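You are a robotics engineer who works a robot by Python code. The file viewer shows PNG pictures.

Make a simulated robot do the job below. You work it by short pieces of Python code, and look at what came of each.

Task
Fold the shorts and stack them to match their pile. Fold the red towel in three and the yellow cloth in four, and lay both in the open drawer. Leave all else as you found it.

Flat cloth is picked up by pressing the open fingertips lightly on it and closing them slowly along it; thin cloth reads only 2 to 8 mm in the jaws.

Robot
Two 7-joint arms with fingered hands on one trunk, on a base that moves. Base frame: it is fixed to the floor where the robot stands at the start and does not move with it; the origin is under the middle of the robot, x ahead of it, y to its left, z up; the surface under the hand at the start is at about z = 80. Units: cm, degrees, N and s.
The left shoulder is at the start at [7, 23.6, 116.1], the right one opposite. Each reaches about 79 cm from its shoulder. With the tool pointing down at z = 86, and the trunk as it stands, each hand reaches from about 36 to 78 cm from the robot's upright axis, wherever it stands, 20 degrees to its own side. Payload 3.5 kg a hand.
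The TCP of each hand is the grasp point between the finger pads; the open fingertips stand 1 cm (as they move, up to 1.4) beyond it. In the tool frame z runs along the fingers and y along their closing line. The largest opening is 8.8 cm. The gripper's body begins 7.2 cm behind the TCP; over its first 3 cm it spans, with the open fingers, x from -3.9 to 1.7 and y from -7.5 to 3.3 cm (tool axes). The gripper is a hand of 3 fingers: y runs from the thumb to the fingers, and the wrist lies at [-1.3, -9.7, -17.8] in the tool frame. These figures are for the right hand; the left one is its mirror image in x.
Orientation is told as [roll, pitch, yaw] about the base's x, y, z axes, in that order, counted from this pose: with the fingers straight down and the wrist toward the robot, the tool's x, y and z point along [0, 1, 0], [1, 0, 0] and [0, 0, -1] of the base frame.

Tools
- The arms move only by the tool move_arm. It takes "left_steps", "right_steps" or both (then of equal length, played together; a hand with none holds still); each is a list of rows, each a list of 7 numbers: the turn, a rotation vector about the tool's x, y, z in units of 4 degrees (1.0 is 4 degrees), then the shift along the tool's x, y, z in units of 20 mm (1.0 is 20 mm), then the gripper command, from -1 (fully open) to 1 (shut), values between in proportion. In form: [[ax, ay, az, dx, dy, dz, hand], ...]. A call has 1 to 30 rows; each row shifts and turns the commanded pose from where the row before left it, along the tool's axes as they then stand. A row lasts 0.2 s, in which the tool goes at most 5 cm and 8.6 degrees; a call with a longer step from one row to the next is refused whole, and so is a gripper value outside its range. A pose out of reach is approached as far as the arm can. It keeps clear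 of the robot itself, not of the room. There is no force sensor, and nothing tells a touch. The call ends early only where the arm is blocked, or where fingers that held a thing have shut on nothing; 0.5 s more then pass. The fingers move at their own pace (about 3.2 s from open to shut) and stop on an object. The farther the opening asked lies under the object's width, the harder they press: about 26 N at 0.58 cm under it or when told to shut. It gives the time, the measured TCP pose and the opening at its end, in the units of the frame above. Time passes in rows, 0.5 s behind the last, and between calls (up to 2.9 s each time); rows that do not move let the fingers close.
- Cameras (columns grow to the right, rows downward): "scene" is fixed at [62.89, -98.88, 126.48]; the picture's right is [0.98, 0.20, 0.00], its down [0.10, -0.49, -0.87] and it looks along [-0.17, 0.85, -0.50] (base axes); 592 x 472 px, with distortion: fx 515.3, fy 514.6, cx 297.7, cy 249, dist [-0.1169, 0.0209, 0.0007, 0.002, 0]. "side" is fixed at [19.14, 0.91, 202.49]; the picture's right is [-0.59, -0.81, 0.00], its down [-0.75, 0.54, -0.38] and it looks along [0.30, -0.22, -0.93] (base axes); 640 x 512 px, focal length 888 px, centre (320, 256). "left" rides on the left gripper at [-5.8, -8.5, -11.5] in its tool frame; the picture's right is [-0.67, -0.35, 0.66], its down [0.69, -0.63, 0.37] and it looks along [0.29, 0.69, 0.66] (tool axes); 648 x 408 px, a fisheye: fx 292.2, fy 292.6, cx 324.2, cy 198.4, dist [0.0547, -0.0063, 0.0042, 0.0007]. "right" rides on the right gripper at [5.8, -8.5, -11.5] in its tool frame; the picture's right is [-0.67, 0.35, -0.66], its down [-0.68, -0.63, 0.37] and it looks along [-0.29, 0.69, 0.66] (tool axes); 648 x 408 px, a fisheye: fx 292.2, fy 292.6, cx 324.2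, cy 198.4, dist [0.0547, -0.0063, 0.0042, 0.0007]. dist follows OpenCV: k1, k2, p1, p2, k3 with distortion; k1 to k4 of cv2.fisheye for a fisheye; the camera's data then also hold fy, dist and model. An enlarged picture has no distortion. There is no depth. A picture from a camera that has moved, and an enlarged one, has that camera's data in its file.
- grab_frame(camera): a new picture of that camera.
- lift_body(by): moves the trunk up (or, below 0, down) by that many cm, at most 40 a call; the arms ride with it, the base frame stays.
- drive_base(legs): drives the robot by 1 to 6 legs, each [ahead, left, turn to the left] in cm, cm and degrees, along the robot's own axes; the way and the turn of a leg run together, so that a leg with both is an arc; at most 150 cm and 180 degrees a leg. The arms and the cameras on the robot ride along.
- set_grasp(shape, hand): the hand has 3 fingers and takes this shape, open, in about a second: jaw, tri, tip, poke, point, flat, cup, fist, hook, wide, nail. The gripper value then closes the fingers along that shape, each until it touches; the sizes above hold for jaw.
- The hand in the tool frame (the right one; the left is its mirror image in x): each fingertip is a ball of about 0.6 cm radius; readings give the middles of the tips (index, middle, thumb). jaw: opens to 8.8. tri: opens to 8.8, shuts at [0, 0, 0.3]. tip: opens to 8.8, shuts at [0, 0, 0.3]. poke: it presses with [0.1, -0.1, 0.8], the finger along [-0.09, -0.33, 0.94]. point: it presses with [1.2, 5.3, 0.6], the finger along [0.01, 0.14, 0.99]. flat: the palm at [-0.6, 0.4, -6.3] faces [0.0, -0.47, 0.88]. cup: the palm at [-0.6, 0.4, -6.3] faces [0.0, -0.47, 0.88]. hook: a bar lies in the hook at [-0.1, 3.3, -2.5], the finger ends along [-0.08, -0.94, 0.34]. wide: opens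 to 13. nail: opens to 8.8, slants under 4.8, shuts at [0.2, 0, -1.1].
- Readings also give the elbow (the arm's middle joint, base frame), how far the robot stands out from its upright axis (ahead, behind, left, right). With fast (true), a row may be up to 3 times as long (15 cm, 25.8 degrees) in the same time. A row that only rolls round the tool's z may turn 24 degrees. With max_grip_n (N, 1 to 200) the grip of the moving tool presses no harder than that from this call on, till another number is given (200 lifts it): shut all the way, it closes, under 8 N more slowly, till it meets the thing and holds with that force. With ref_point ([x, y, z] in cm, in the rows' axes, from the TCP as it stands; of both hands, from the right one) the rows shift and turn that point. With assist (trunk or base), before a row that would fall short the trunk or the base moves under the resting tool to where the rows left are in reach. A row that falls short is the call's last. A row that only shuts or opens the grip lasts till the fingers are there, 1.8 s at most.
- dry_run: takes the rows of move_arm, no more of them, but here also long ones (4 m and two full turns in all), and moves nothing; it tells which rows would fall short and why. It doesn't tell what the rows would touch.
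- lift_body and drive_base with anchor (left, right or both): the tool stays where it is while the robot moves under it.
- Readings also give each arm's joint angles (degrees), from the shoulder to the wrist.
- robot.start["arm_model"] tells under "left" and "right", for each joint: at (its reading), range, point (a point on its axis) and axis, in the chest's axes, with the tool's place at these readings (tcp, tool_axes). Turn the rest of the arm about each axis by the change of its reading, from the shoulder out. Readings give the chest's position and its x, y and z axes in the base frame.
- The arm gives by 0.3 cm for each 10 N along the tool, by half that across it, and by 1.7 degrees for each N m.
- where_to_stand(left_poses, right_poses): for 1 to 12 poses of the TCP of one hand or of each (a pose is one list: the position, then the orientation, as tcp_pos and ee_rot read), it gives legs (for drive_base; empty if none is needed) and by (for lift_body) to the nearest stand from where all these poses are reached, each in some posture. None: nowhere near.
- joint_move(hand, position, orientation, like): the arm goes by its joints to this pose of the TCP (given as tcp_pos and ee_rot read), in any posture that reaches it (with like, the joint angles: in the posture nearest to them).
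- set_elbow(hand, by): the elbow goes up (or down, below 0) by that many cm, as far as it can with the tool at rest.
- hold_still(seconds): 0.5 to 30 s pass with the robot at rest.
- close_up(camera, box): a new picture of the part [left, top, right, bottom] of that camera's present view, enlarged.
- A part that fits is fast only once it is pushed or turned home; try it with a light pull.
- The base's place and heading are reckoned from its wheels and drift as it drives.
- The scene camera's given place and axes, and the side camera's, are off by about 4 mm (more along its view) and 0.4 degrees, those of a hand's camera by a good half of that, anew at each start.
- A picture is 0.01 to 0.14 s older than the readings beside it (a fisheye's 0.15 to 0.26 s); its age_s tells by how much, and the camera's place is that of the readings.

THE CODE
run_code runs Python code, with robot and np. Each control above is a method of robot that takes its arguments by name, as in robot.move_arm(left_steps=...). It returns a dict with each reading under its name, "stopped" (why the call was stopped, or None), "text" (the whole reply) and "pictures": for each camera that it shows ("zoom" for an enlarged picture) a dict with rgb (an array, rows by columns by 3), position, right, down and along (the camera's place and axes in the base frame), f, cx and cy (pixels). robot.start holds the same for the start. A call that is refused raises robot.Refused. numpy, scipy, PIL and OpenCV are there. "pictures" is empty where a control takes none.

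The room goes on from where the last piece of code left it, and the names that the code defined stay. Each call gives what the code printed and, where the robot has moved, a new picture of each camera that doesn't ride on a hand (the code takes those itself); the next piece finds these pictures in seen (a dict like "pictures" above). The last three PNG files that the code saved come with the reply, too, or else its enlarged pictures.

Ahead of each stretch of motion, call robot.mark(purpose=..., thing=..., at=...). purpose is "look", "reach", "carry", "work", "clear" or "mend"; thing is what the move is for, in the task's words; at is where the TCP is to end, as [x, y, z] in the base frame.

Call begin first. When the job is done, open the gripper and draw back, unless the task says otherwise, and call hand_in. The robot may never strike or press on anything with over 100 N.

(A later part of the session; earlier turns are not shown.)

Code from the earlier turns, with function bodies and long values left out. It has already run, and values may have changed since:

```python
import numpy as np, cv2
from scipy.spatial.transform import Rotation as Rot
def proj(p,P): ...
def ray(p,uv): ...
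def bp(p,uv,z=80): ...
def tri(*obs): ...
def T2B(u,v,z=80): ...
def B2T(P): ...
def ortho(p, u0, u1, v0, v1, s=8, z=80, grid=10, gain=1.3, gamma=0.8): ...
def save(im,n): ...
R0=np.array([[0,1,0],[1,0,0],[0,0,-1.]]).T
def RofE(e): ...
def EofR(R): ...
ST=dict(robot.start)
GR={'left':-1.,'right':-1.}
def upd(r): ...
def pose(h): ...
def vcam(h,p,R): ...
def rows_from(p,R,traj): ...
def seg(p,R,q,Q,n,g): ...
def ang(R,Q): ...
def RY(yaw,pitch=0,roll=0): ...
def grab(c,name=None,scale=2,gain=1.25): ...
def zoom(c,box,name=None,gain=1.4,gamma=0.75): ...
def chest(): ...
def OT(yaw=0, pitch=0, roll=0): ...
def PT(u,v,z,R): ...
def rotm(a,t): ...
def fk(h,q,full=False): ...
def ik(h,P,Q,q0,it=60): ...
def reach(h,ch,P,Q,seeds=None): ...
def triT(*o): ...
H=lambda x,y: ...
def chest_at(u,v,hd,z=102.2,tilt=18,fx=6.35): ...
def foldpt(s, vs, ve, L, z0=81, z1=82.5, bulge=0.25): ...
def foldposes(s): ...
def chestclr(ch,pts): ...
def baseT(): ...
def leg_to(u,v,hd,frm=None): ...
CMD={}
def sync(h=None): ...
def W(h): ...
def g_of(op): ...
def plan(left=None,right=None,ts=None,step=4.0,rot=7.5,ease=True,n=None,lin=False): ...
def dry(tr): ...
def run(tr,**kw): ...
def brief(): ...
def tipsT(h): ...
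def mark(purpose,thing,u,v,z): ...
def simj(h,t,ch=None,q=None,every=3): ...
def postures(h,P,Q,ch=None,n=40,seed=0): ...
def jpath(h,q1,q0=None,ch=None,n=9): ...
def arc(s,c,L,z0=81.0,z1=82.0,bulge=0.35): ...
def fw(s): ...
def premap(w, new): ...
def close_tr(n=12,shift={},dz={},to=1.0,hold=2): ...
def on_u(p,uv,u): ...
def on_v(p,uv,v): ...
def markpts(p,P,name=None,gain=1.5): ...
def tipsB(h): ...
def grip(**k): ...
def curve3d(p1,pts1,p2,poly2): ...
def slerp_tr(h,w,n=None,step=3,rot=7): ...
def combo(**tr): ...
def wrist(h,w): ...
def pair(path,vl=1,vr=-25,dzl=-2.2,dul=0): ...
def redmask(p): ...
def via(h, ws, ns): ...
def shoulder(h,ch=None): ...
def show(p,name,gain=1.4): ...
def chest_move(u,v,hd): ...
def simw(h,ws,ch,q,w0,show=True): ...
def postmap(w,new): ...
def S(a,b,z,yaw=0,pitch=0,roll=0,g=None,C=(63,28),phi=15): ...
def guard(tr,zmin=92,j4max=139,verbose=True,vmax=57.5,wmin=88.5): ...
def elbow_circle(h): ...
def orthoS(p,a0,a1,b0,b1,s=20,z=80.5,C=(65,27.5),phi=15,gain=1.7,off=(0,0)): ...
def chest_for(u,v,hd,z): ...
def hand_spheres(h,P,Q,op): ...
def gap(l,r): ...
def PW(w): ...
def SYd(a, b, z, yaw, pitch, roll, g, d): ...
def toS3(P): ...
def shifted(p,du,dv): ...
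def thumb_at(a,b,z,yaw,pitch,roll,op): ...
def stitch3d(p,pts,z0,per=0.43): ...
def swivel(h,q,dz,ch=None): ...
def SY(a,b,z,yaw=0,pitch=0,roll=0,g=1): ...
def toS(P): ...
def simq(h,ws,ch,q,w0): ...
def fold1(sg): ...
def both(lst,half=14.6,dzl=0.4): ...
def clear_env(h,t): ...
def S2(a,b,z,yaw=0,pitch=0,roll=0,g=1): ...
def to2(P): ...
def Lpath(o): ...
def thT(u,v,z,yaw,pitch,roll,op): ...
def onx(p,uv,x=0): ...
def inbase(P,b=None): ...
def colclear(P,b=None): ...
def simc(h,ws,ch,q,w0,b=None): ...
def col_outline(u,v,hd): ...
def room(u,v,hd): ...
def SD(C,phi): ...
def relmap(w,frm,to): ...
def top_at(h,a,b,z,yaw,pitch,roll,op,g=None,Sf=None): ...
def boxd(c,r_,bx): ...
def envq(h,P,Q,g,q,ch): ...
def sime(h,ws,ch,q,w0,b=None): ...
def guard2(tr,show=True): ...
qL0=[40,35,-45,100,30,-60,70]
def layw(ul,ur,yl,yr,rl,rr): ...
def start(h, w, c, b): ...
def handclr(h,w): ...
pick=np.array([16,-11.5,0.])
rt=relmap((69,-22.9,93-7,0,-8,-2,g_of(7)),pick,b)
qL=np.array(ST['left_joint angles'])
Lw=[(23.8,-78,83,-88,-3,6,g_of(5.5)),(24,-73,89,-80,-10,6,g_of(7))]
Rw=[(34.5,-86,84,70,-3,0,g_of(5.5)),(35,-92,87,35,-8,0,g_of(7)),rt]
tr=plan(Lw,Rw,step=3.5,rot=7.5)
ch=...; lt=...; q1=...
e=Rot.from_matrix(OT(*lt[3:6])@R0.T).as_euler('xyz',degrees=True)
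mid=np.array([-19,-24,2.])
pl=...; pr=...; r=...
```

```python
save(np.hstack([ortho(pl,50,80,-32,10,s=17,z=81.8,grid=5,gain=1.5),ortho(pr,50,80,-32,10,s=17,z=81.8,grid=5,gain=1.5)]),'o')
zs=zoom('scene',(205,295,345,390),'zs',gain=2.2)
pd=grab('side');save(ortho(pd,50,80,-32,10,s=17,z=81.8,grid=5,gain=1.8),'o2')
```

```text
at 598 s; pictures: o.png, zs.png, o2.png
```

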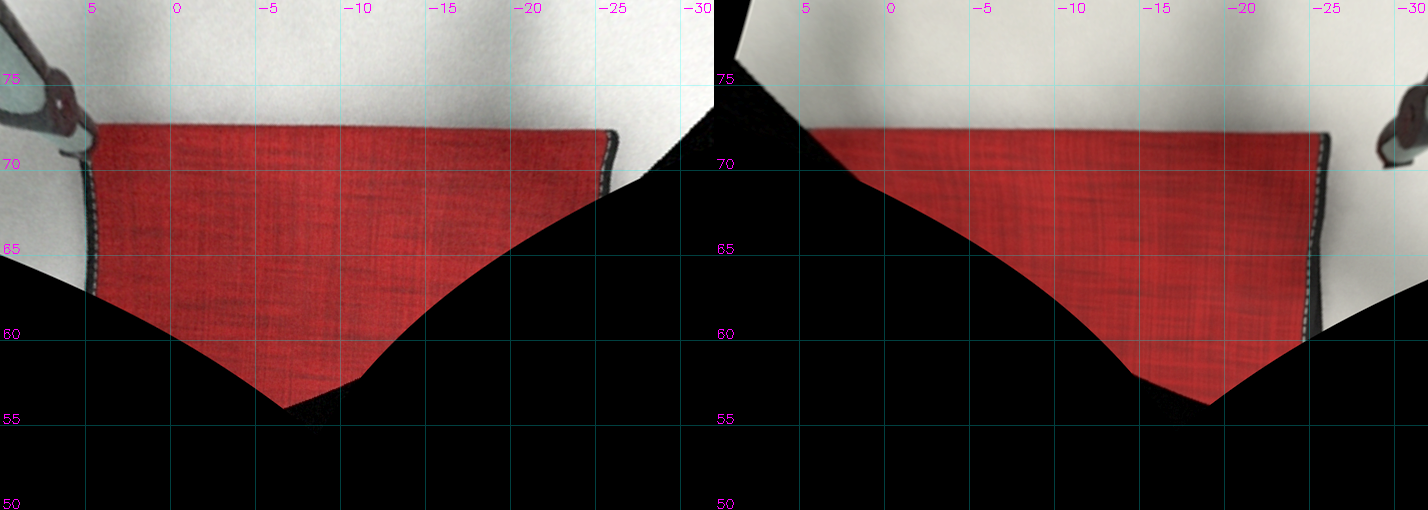

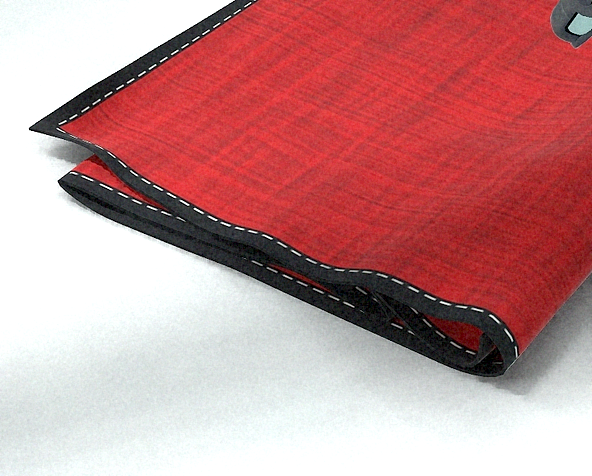

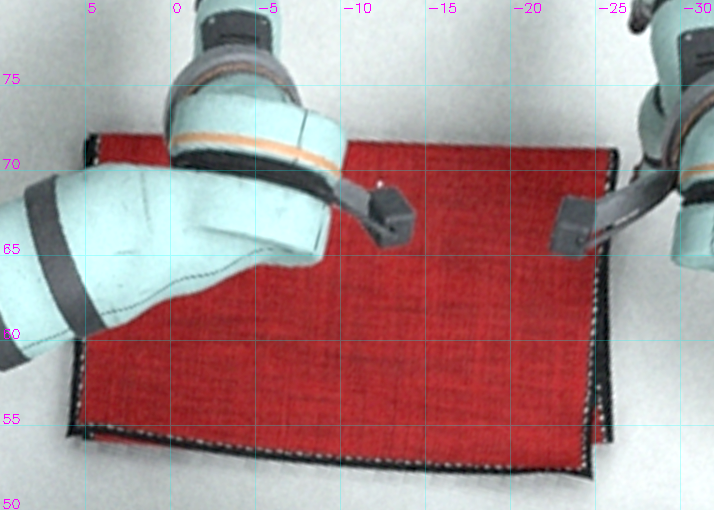

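```python
ST_=lambda a,b,z,yaw=0,pitch=0,roll=0,g=1:(a,b,z,yaw,pitch,roll,g)
def thumbtop(u,v,z,yaw,pitch,roll,op,g=None): return top_at('right',u,v,z,yaw,pitch,roll,op,g,Sf=ST_)
lw=thumbtop(68.5,0.7,81.6,0,7,3,6);rw=thumbtop(68.2,-21.9,81.6,0,7,-2,6)
lw2=thumbtop(68.5,0.7,81.45,0,18,3,1);rw2=thumbtop(68.2,-21.9,81.45,0,18,-2,1)
ch=chest()
print(sime('left',[lw,lw2],ch,ST['left_joint angles'],W('left')))
for dz in (0,5):
    q=swivel('right',ST['right_joint angles'],dz) if dz else ST['right_joint angles']
    print(sime('right',[rw,rw2],ch,q,W('right')))
print(gap(PW(lw),PW(rw)))
```

```text
({'e': 0.0, 'lim': 35, 'j6': 91, 'col': 99, 'table': 0.8}, [([53, 34, -51, 88, 57, -91, 82], [46, 23, 101]), ([54, 34, -50, 86, 71, -100, 82], [46, 22, 101])])
({'e': 0.0, 'lim': 36, 'j6': 98, 'col': 16, 'table': 0.8}, [([47, 22, -40, 85, 50, -98, 77], [44, -42, 97]), ([49, 20, -37, 82, 62, -110, 79], [44, -42, 97])])
({'e': 0.0, 'lim': 36, 'j6': 93, 'col': 99, 'table': 0.8}, [([53, 28, -51, 85, 55, -93, 84], [46, -45, 100]), ([55, 27, -49, 83, 69, -102, 84], [46, -44, 100])])
4.5226902918329
at 598 s; pictures: none, as the robot has not moved
```

```python
lm=thumbtop(68.5,0.7,84.5,0,5,3,6);rm=thumbtop(68.2,-21.9,84.5,0,5,-2,6)
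tr=plan([lm,lw],[rm,rw],step=2.0,rot=5)
mark('reach','red towel',*lw[:3])
if guard(tr,vmax=52.5) and dry(tr):
    r=run(tr);brief()
    for h in('left','right'): print(tipsT(h))
    zl=zoom('left',(230,150,450,350),'zl',gain=1.5);zr=zoom('right',(200,150,420,350),'zr',gain=1.5);zs=zoom('scene',(270,310,370,390),'zs',gain=2.2)
```

```text
left elbow low 101 wrist low 100 vmax 24 j4 110 lim 34 err 0.0 end [ 52.  34. -51.  88.  57. -92.  82.] [ 46.  23. 101.] OK
right elbow low 97 wrist low 100 vmax -23 j4 110 lim 34 err 0.0 end [ 47.  22. -39.  85.  49. -98.  77.] [ 44. -42.  97.] OK
8 rows: every row is in reach
left cmd [72.1  0.7 81.4 -0.   7.   3.  -0.4] err [-0.02 -0.02  0.09] 0.4 open 6.2 J [ 51  34 -50  89  57 -92  82] elb [ 45.  23. 100.]
right cmd [ 71.8 -21.9  81.4  -0.    7.   -2.   -0.4] err [0.01 0.06 0.01] 0.2 open 6.16 J [  47   21  -39   86   49 -100   77] elb [ 44. -42.  97.]
[[75.63  0.18 80.67]
 [75.64  1.64 80.84]
 [68.41  0.67 81.64]]
[[ 75.31 -21.37  80.62]
 [ 75.38 -22.8   80.8 ]
 [ 68.26 -21.86  81.57]]
at 601 s; pictures: scene, side, zl.png, zr.png, zs.png
```

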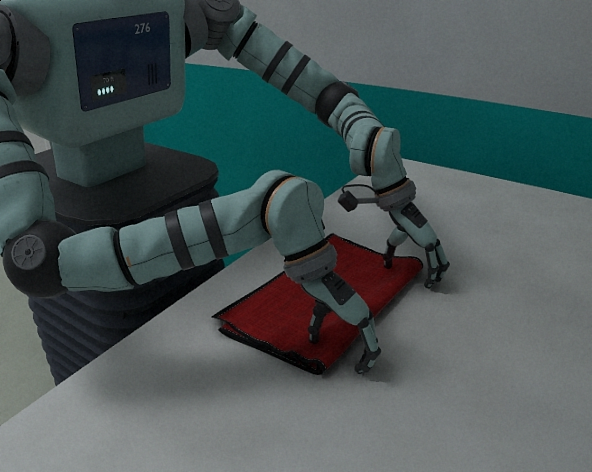

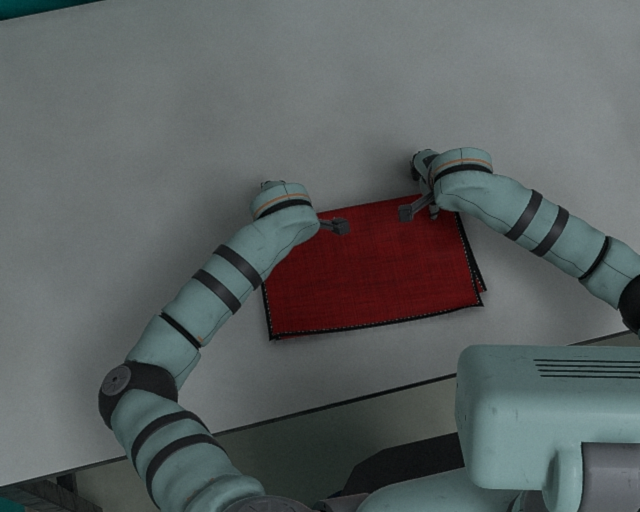

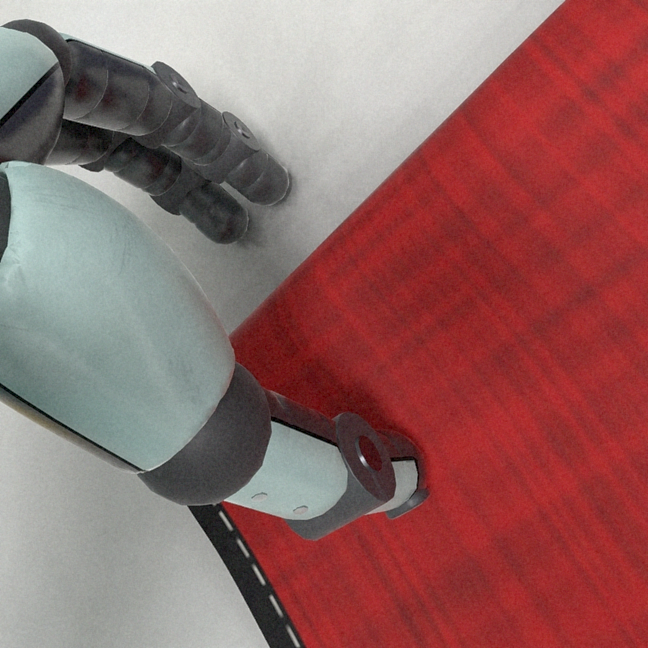

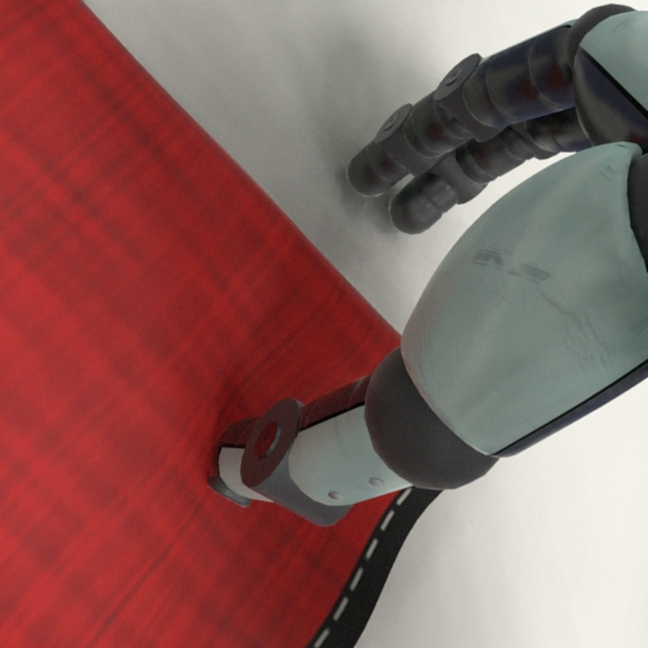

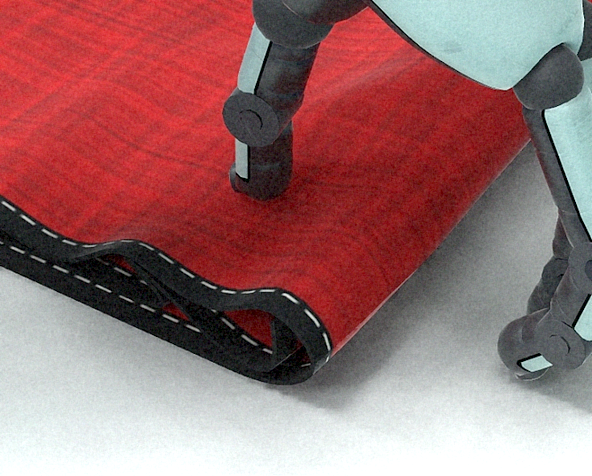

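```python
zs=zoom('scene',(262,330,332,386));im=np.clip(255*((zs['rgb']/255.)**.55)*2.0,0,255).astype(np.uint8);save(cv2.resize(im,None,fx=2,fy=2,interpolation=cv2.INTER_CUBIC),'zs')
acc=np.mean([zoom('scene',(205,300,335,386))['rgb'].astype(float) for _ in range(4)],axis=0);im=np.clip(255*((acc/255.)**.55)*2.0,0,255).astype(np.uint8);save(cv2.resize(im,None,fx=2,fy=2,interpolation=cv2.INTER_CUBIC),'zs2')
```

```text
at 601 s; pictures: zs.png, zs2.png
```

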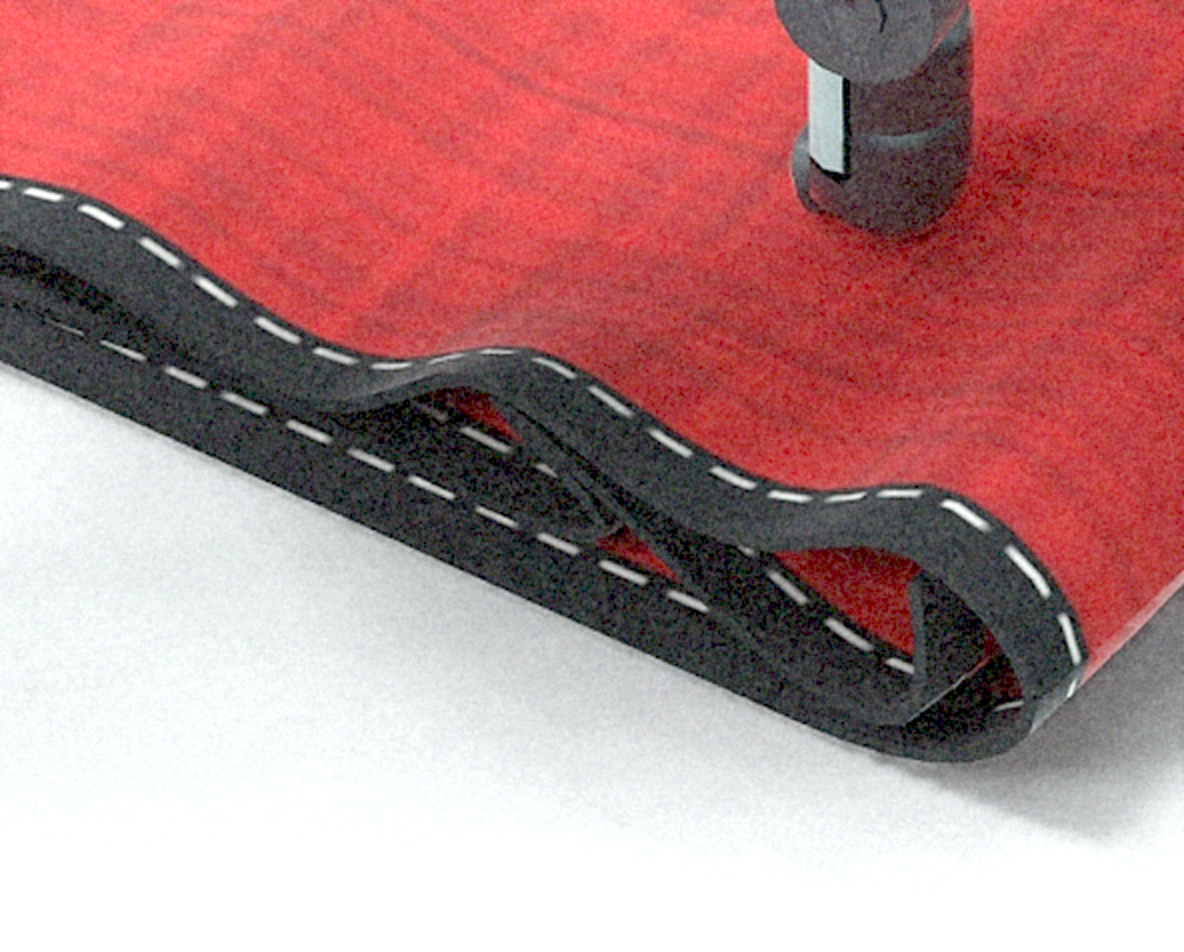

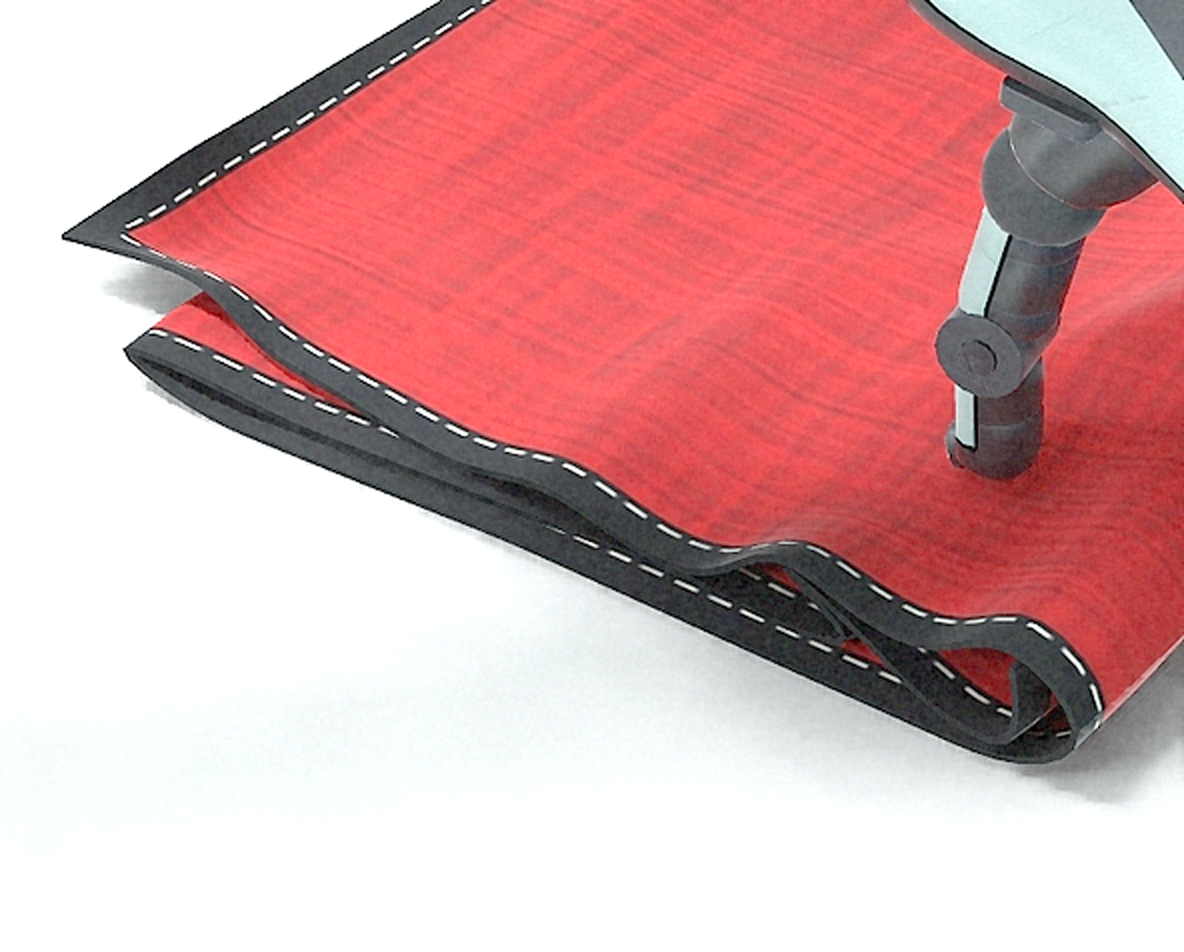

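```python
tr={'left':[],'right':[]}
for k,op in enumerate(list(np.linspace(6,0,15)[1:])+[0,0]):
    og=max(op,1.0);pt=min(18,np.degrees(np.arcsin(0.8/(og+1.2))));pt=max(pt,6.5);z=81.48
    tr['left'].append(PW(thumbtop(68.5,0.7,z,0,pt,3,og,g_of(op))));tr['right'].append(PW(thumbtop(68.2,-21.9,z,0,pt,-2,og,g_of(op))))
if guard(tr,vmax=52.5) and dry(tr):
    r=run(tr);brief()
    for h in('left','right'): print(tipsT(h))
    zl=zoom('left',(230,150,450,350),'zl',gain=1.5);zr=zoom('right',(200,150,420,350),'zr',gain=1.5);zs=zoom('scene',(255,300,355,390),'zs',gain=2.2)
```

```text
left elbow low 100 wrist low 100 vmax 23 j4 89 lim 55 err 0.0 end [  53.   33.  -49.   85.   71. -101.   81.] [ 46.  22. 101.] OK
right elbow low 96 wrist low 100 vmax -23 j4 86 lim 42 err 0.0 end [  48.   19.  -35.   82.   61. -110.   78.] [ 44. -41.  97.] OK
16 rows: every row is in reach
left cmd [69.6  0.7 81.4  0.  18.   3.   1. ] err [0.02 0.04 0.  ] 0.2 open 0.7 J [  53   34  -49   87   71 -102   82] elb [ 46.  22. 101.]
right cmd [ 69.3 -21.9  81.4  -0.   18.   -2.    1. ] err [ 0.08  0.1  -0.01] 0.1 open 1.05 J [  48   20  -36   83   62 -111   79] elb [ 44. -42.  97.]
[[70.56  0.07 80.72]
 [70.38  1.62 80.87]
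 [69.45  0.38 81.41]]
[[ 70.45 -21.76  80.69]
 [ 70.39 -22.84  80.92]
 [ 69.47 -21.68  81.38]]
at 604 s; pictures: scene, side, zl.png, zr.png, zs.png
```

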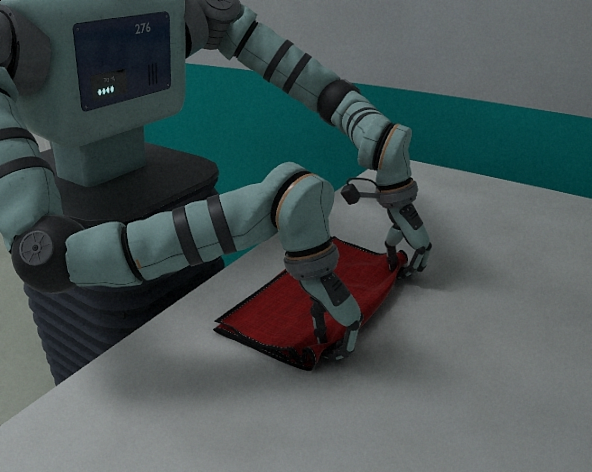

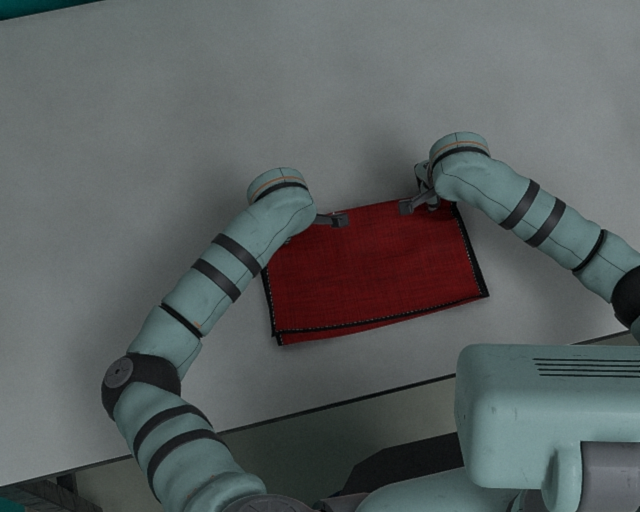

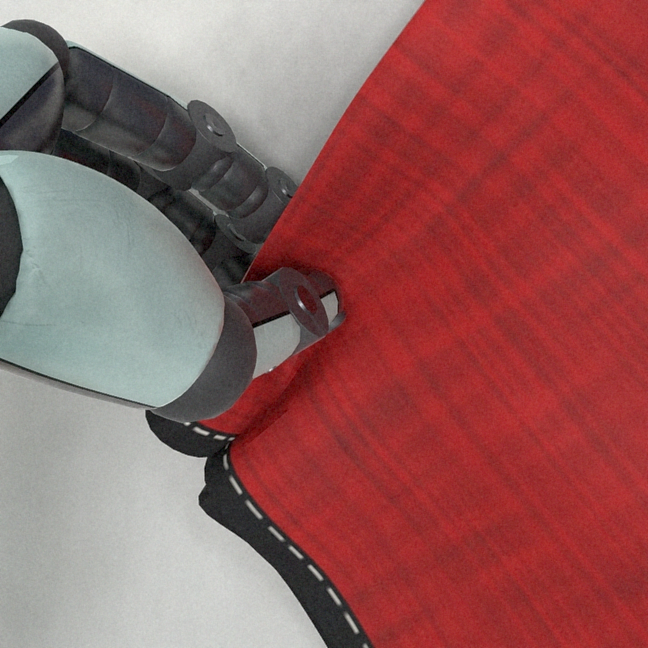

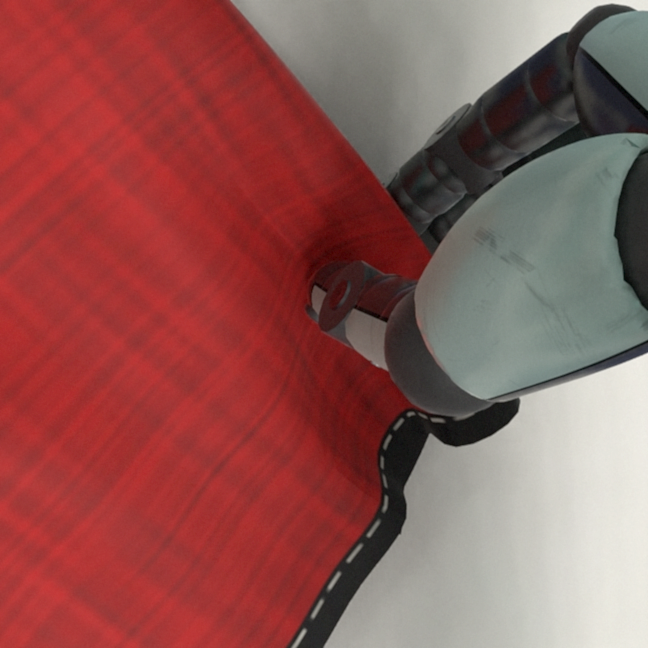

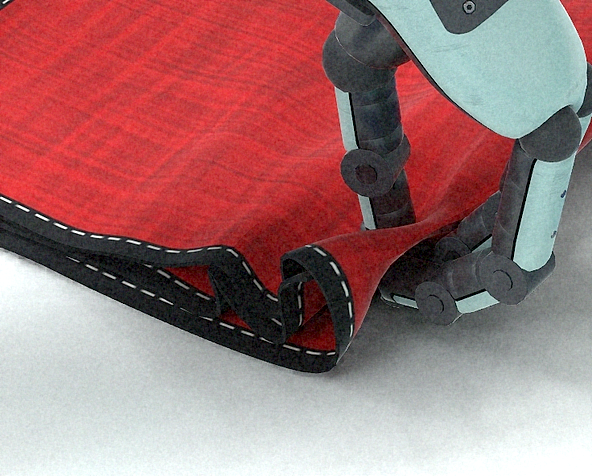

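```python
Lw=[(68.8,0.7,84.3,0,14,3,1),(66.5,0.7,90.5,0,5,3,1)];Rw=[(68.5,-21.9,84.3,0,14,-2,1),(66.3,-21.9,90.5,0,5,-2,1)]
tr=plan(Lw,Rw,step=1.5,rot=4)
mark('carry','red towel',27,-72,69)
if guard(tr,vmax=52.5) and dry(tr):
    r=run(tr);brief()
    pl=grab('left','l');pr=grab('right','r')
    acc=np.mean([zoom('scene',(200,230,360,386))['rgb'].astype(float) for _ in range(3)],axis=0);im=np.clip(255*((acc/255.)**.55)*1.8,0,255).astype(np.uint8);save(cv2.resize(im,None,fx=2,fy=2,interpolation=cv2.INTER_CUBIC),'zs2')
```

```text
left elbow low 101 wrist low 102 vmax 26 j4 111 lim 33 err 0.0 end [  53.   42.  -46.  111.   72. -114.   99.] [ 45.  26. 103.] OK
right elbow low 97 wrist low 102 vmax -23 j4 108 lim 36 err 0.0 end [  45.   23.  -34.  108.   64. -127.   94.] [ 43. -44.  97.] OK
8 rows: every row is in reach
left cmd [66.5  0.7 90.5  0.   5.   3.   1. ] err [-0.02 -0.04 -0.04] 0.3 open 0.62 J [  54   43  -47  112   73 -114  101] elb [ 45.  26. 104.]
right cmd [ 66.3 -21.9  90.5   0.    5.   -2.    1. ] err [ 0.07  0.07 -0.04] 0.3 open 1.01 J [  45   23  -33  108   65 -129   94] elb [ 43. -44.  96.]
at 607 s; pictures: scene, side, l.png, r.png, zs2.png
```

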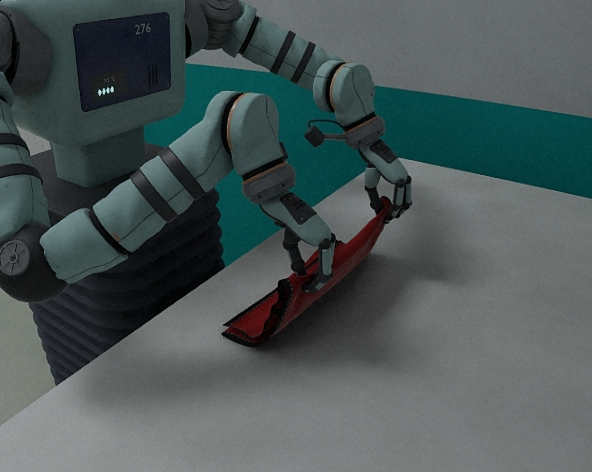

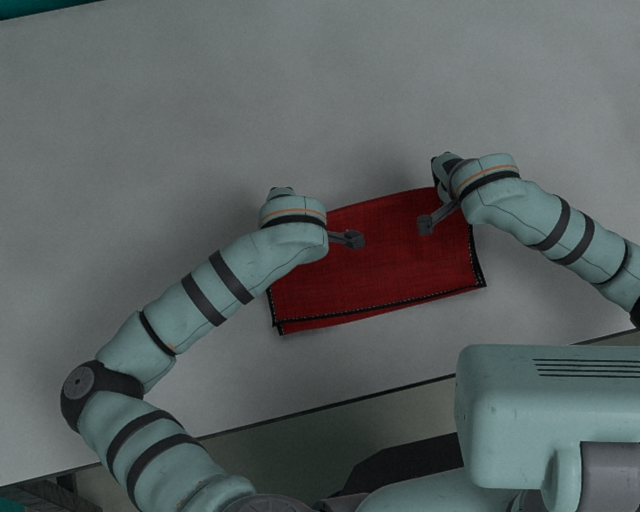

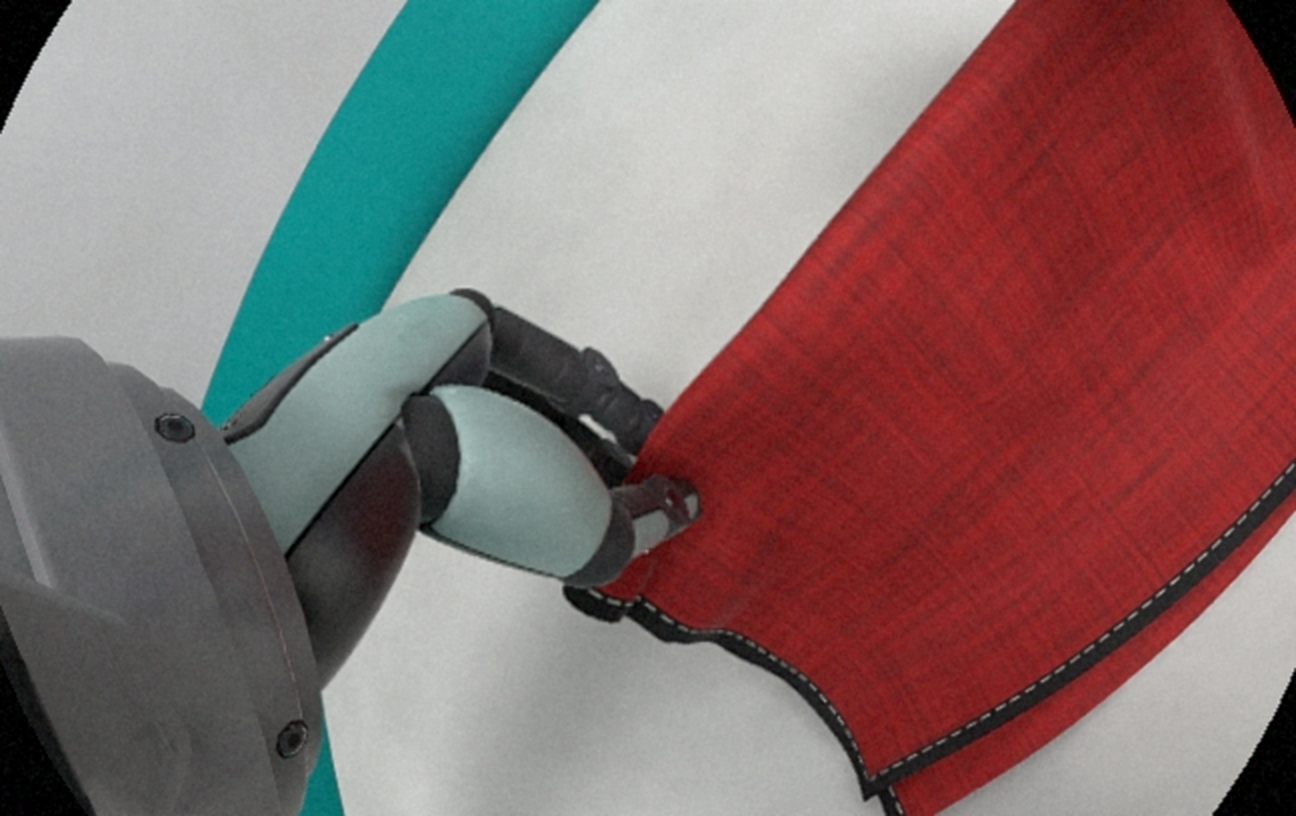

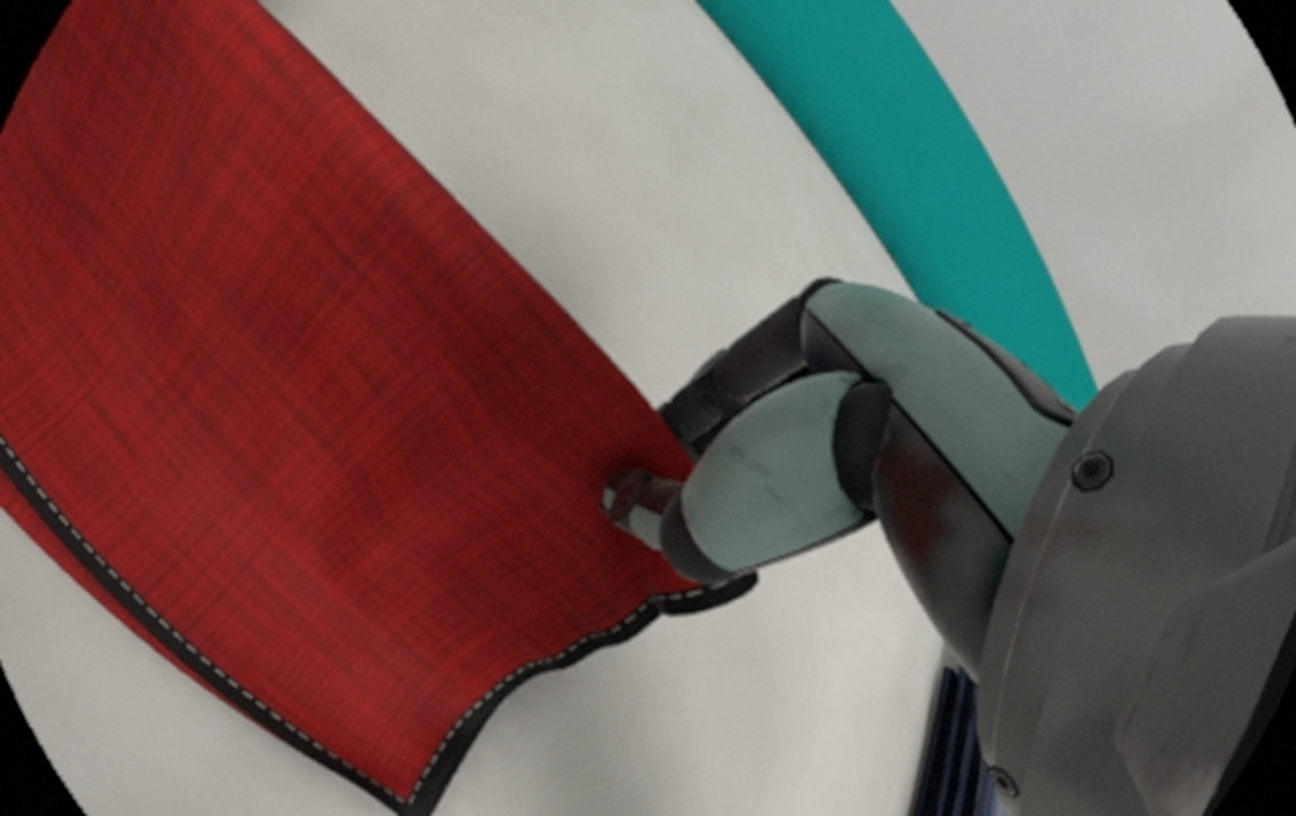

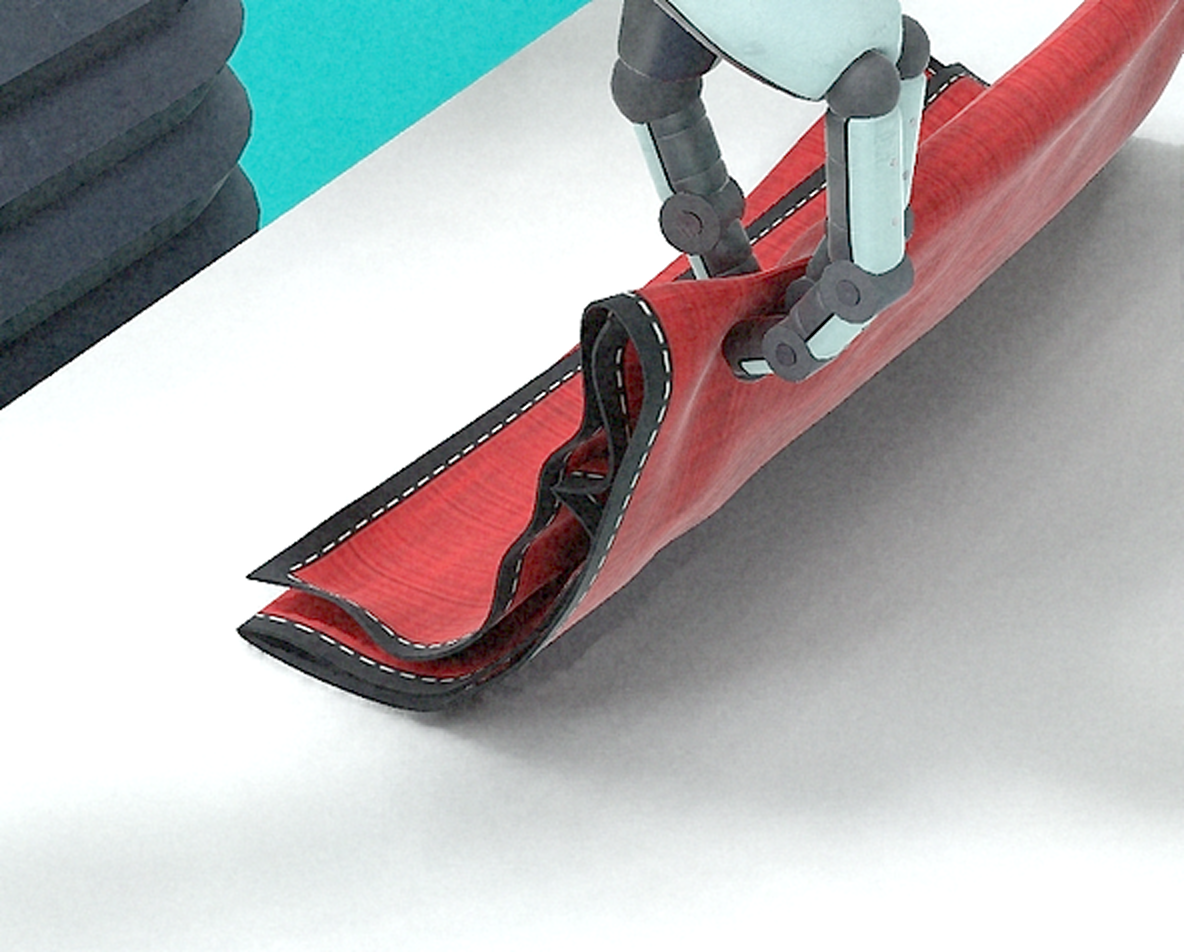

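```python
acc=np.mean([zoom('left',(265,250,405,390))['rgb'].astype(float) for _ in range(3)],axis=0);im=np.clip(255*((acc/255.)**.5)*1.7,0,255).astype(np.uint8);save(cv2.resize(im,None,fx=1.6,fy=1.6,interpolation=cv2.INTER_CUBIC),'zl')
acc=np.mean([zoom('scene',(340,170,430,270))['rgb'].astype(float) for _ in range(3)],axis=0);im=np.clip(255*((acc/255.)**.55)*1.8,0,255).astype(np.uint8);save(cv2.resize(im,None,fx=2,fy=2,interpolation=cv2.INTER_CUBIC),'zs2')
```

```text
at 607 s; pictures: zl.png, zs2.png
```

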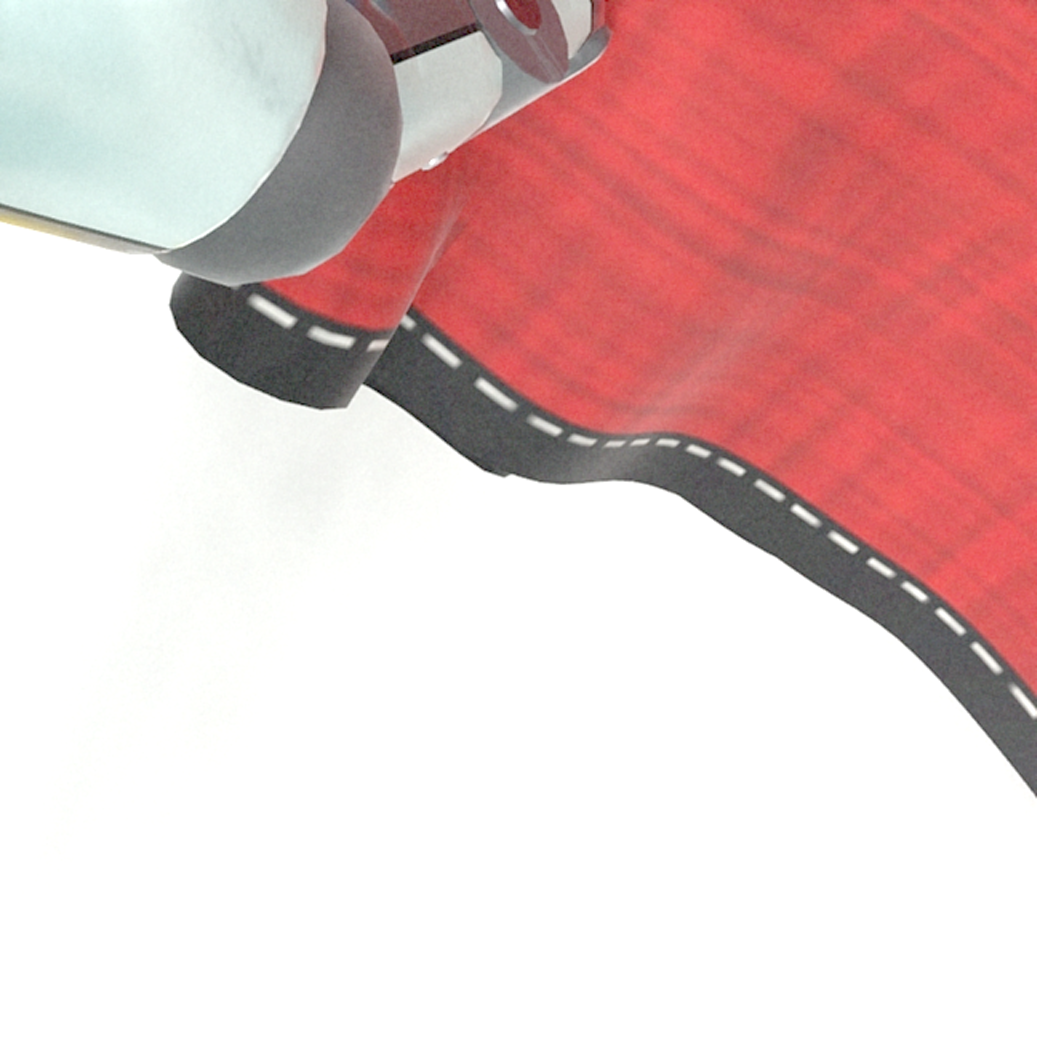

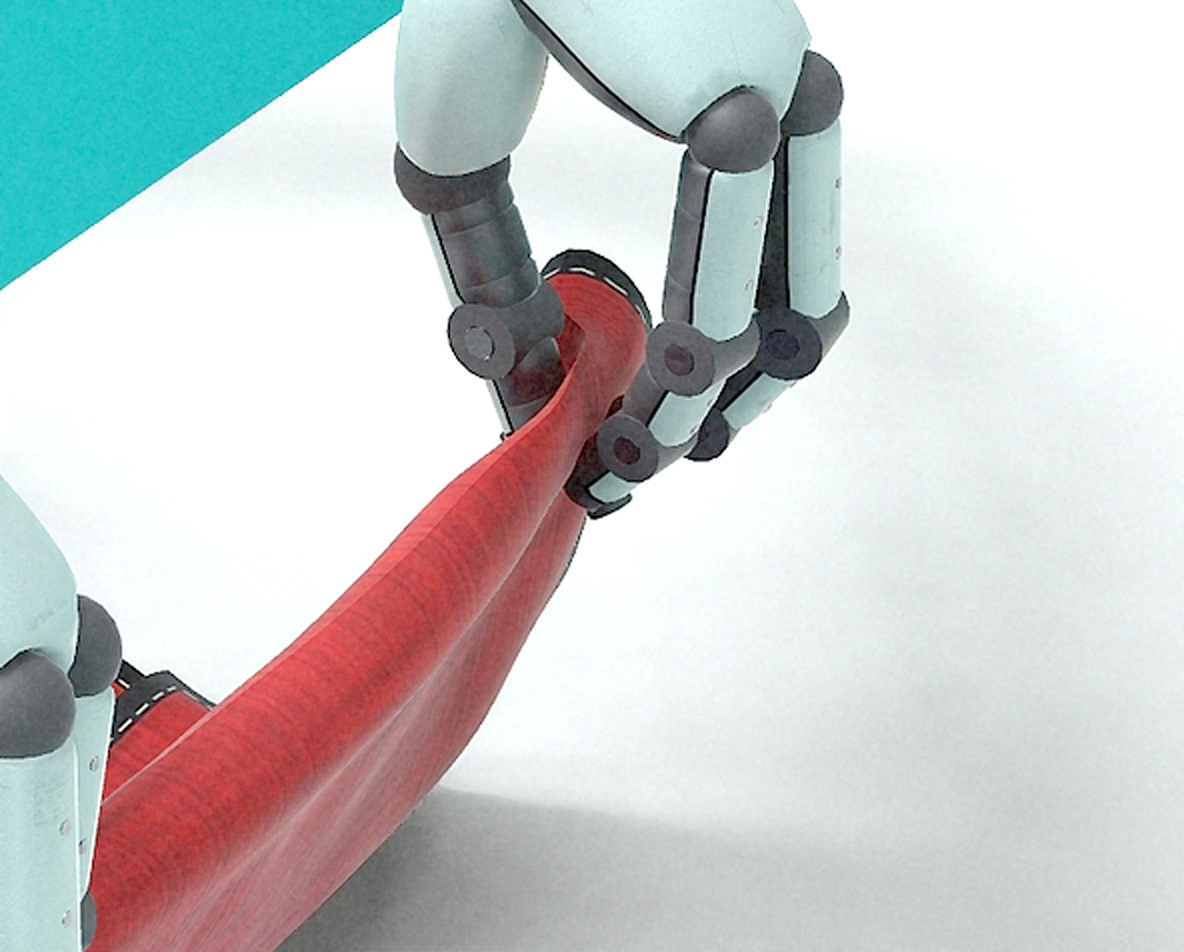

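```python
import os,glob
fs=sorted(glob.glob('*.png'),key=os.path.getmtime);print(os.getcwd(),len(fs),fs[-12:],[f for f in fs if 'left' in f][-30:])
for d in ('.','..','/tmp'):
    try: print(d,len(os.listdir(d)),os.listdir(d)[:8])
    except Exception as e: print(e)
```

```text
/workdir/runs/start0 29 ['zA.png', 'fl.png', 'zB.png', 'o1.png', 'o.png', 'o2.png', 'zr.png', 'zs.png', 'l.png', 'r.png', 'zl.png', 'zs2.png'] ['left.png']
. 36 ['o3.png', 'now.json', '.link', 'r.png', '.new', 'zs2.png', 'a.png', '.mark']
.. 1 ['start0']
/tmp 0 []
at 607 s; pictures: none, as the robot has not moved
```

```python
Lw=[(65,0.6,95,0,-2,4,1),(64.5,0.6,99,0,-6,5,1)];Rw=[(64.9,-21.9,95,0,-2,-2,1),(64.5,-21.9,99,0,-5,-2,1)]
tr=plan(Lw,Rw,step=1.5,rot=4)
if guard(tr,vmax=52.5) and dry(tr):
    r=run(tr);brief()
    pl=grab('left','l');pr=grab('right','r')
    acc=np.mean([zoom('scene',(230,150,410,350))['rgb'].astype(float) for _ in range(3)],axis=0);im=np.clip(255*((acc/255.)**.55)*1.8,0,255).astype(np.uint8);save(cv2.resize(im,None,fx=2,fy=2,interpolation=cv2.INTER_CUBIC),'zs2')
```

```text
left elbow low 104 wrist low 110 vmax 27 j4 126 lim 18 err 0.0 end [  60.   46.  -46.  126.   79. -129.  115.] [ 47.  27. 107.] OK
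right elbow low 96 wrist low 110 vmax -23 j4 122 lim 16 err 0.0 end [  48.   21.  -29.  122.   72. -148.  106.] [ 44. -42.  97.] OK
7 rows: every row is in reach
left cmd [64.5  0.6 99.  -0.  -6.   5.   1. ] err [ 0.01 -0.01  0.  ] 0.3 open 0.62 J [  60   47  -47  126   79 -130  116] elb [ 47.  27. 107.]
right cmd [ 64.5 -21.9  99.    0.   -5.   -2.    1. ] err [ 0.08  0.07 -0.1 ] 0.3 open 1.01 J [  48   21  -29  122   73 -148  106] elb [ 44. -43.  97.]
at 610 s; pictures: scene, side, l.png, r.png, zs2.png
```

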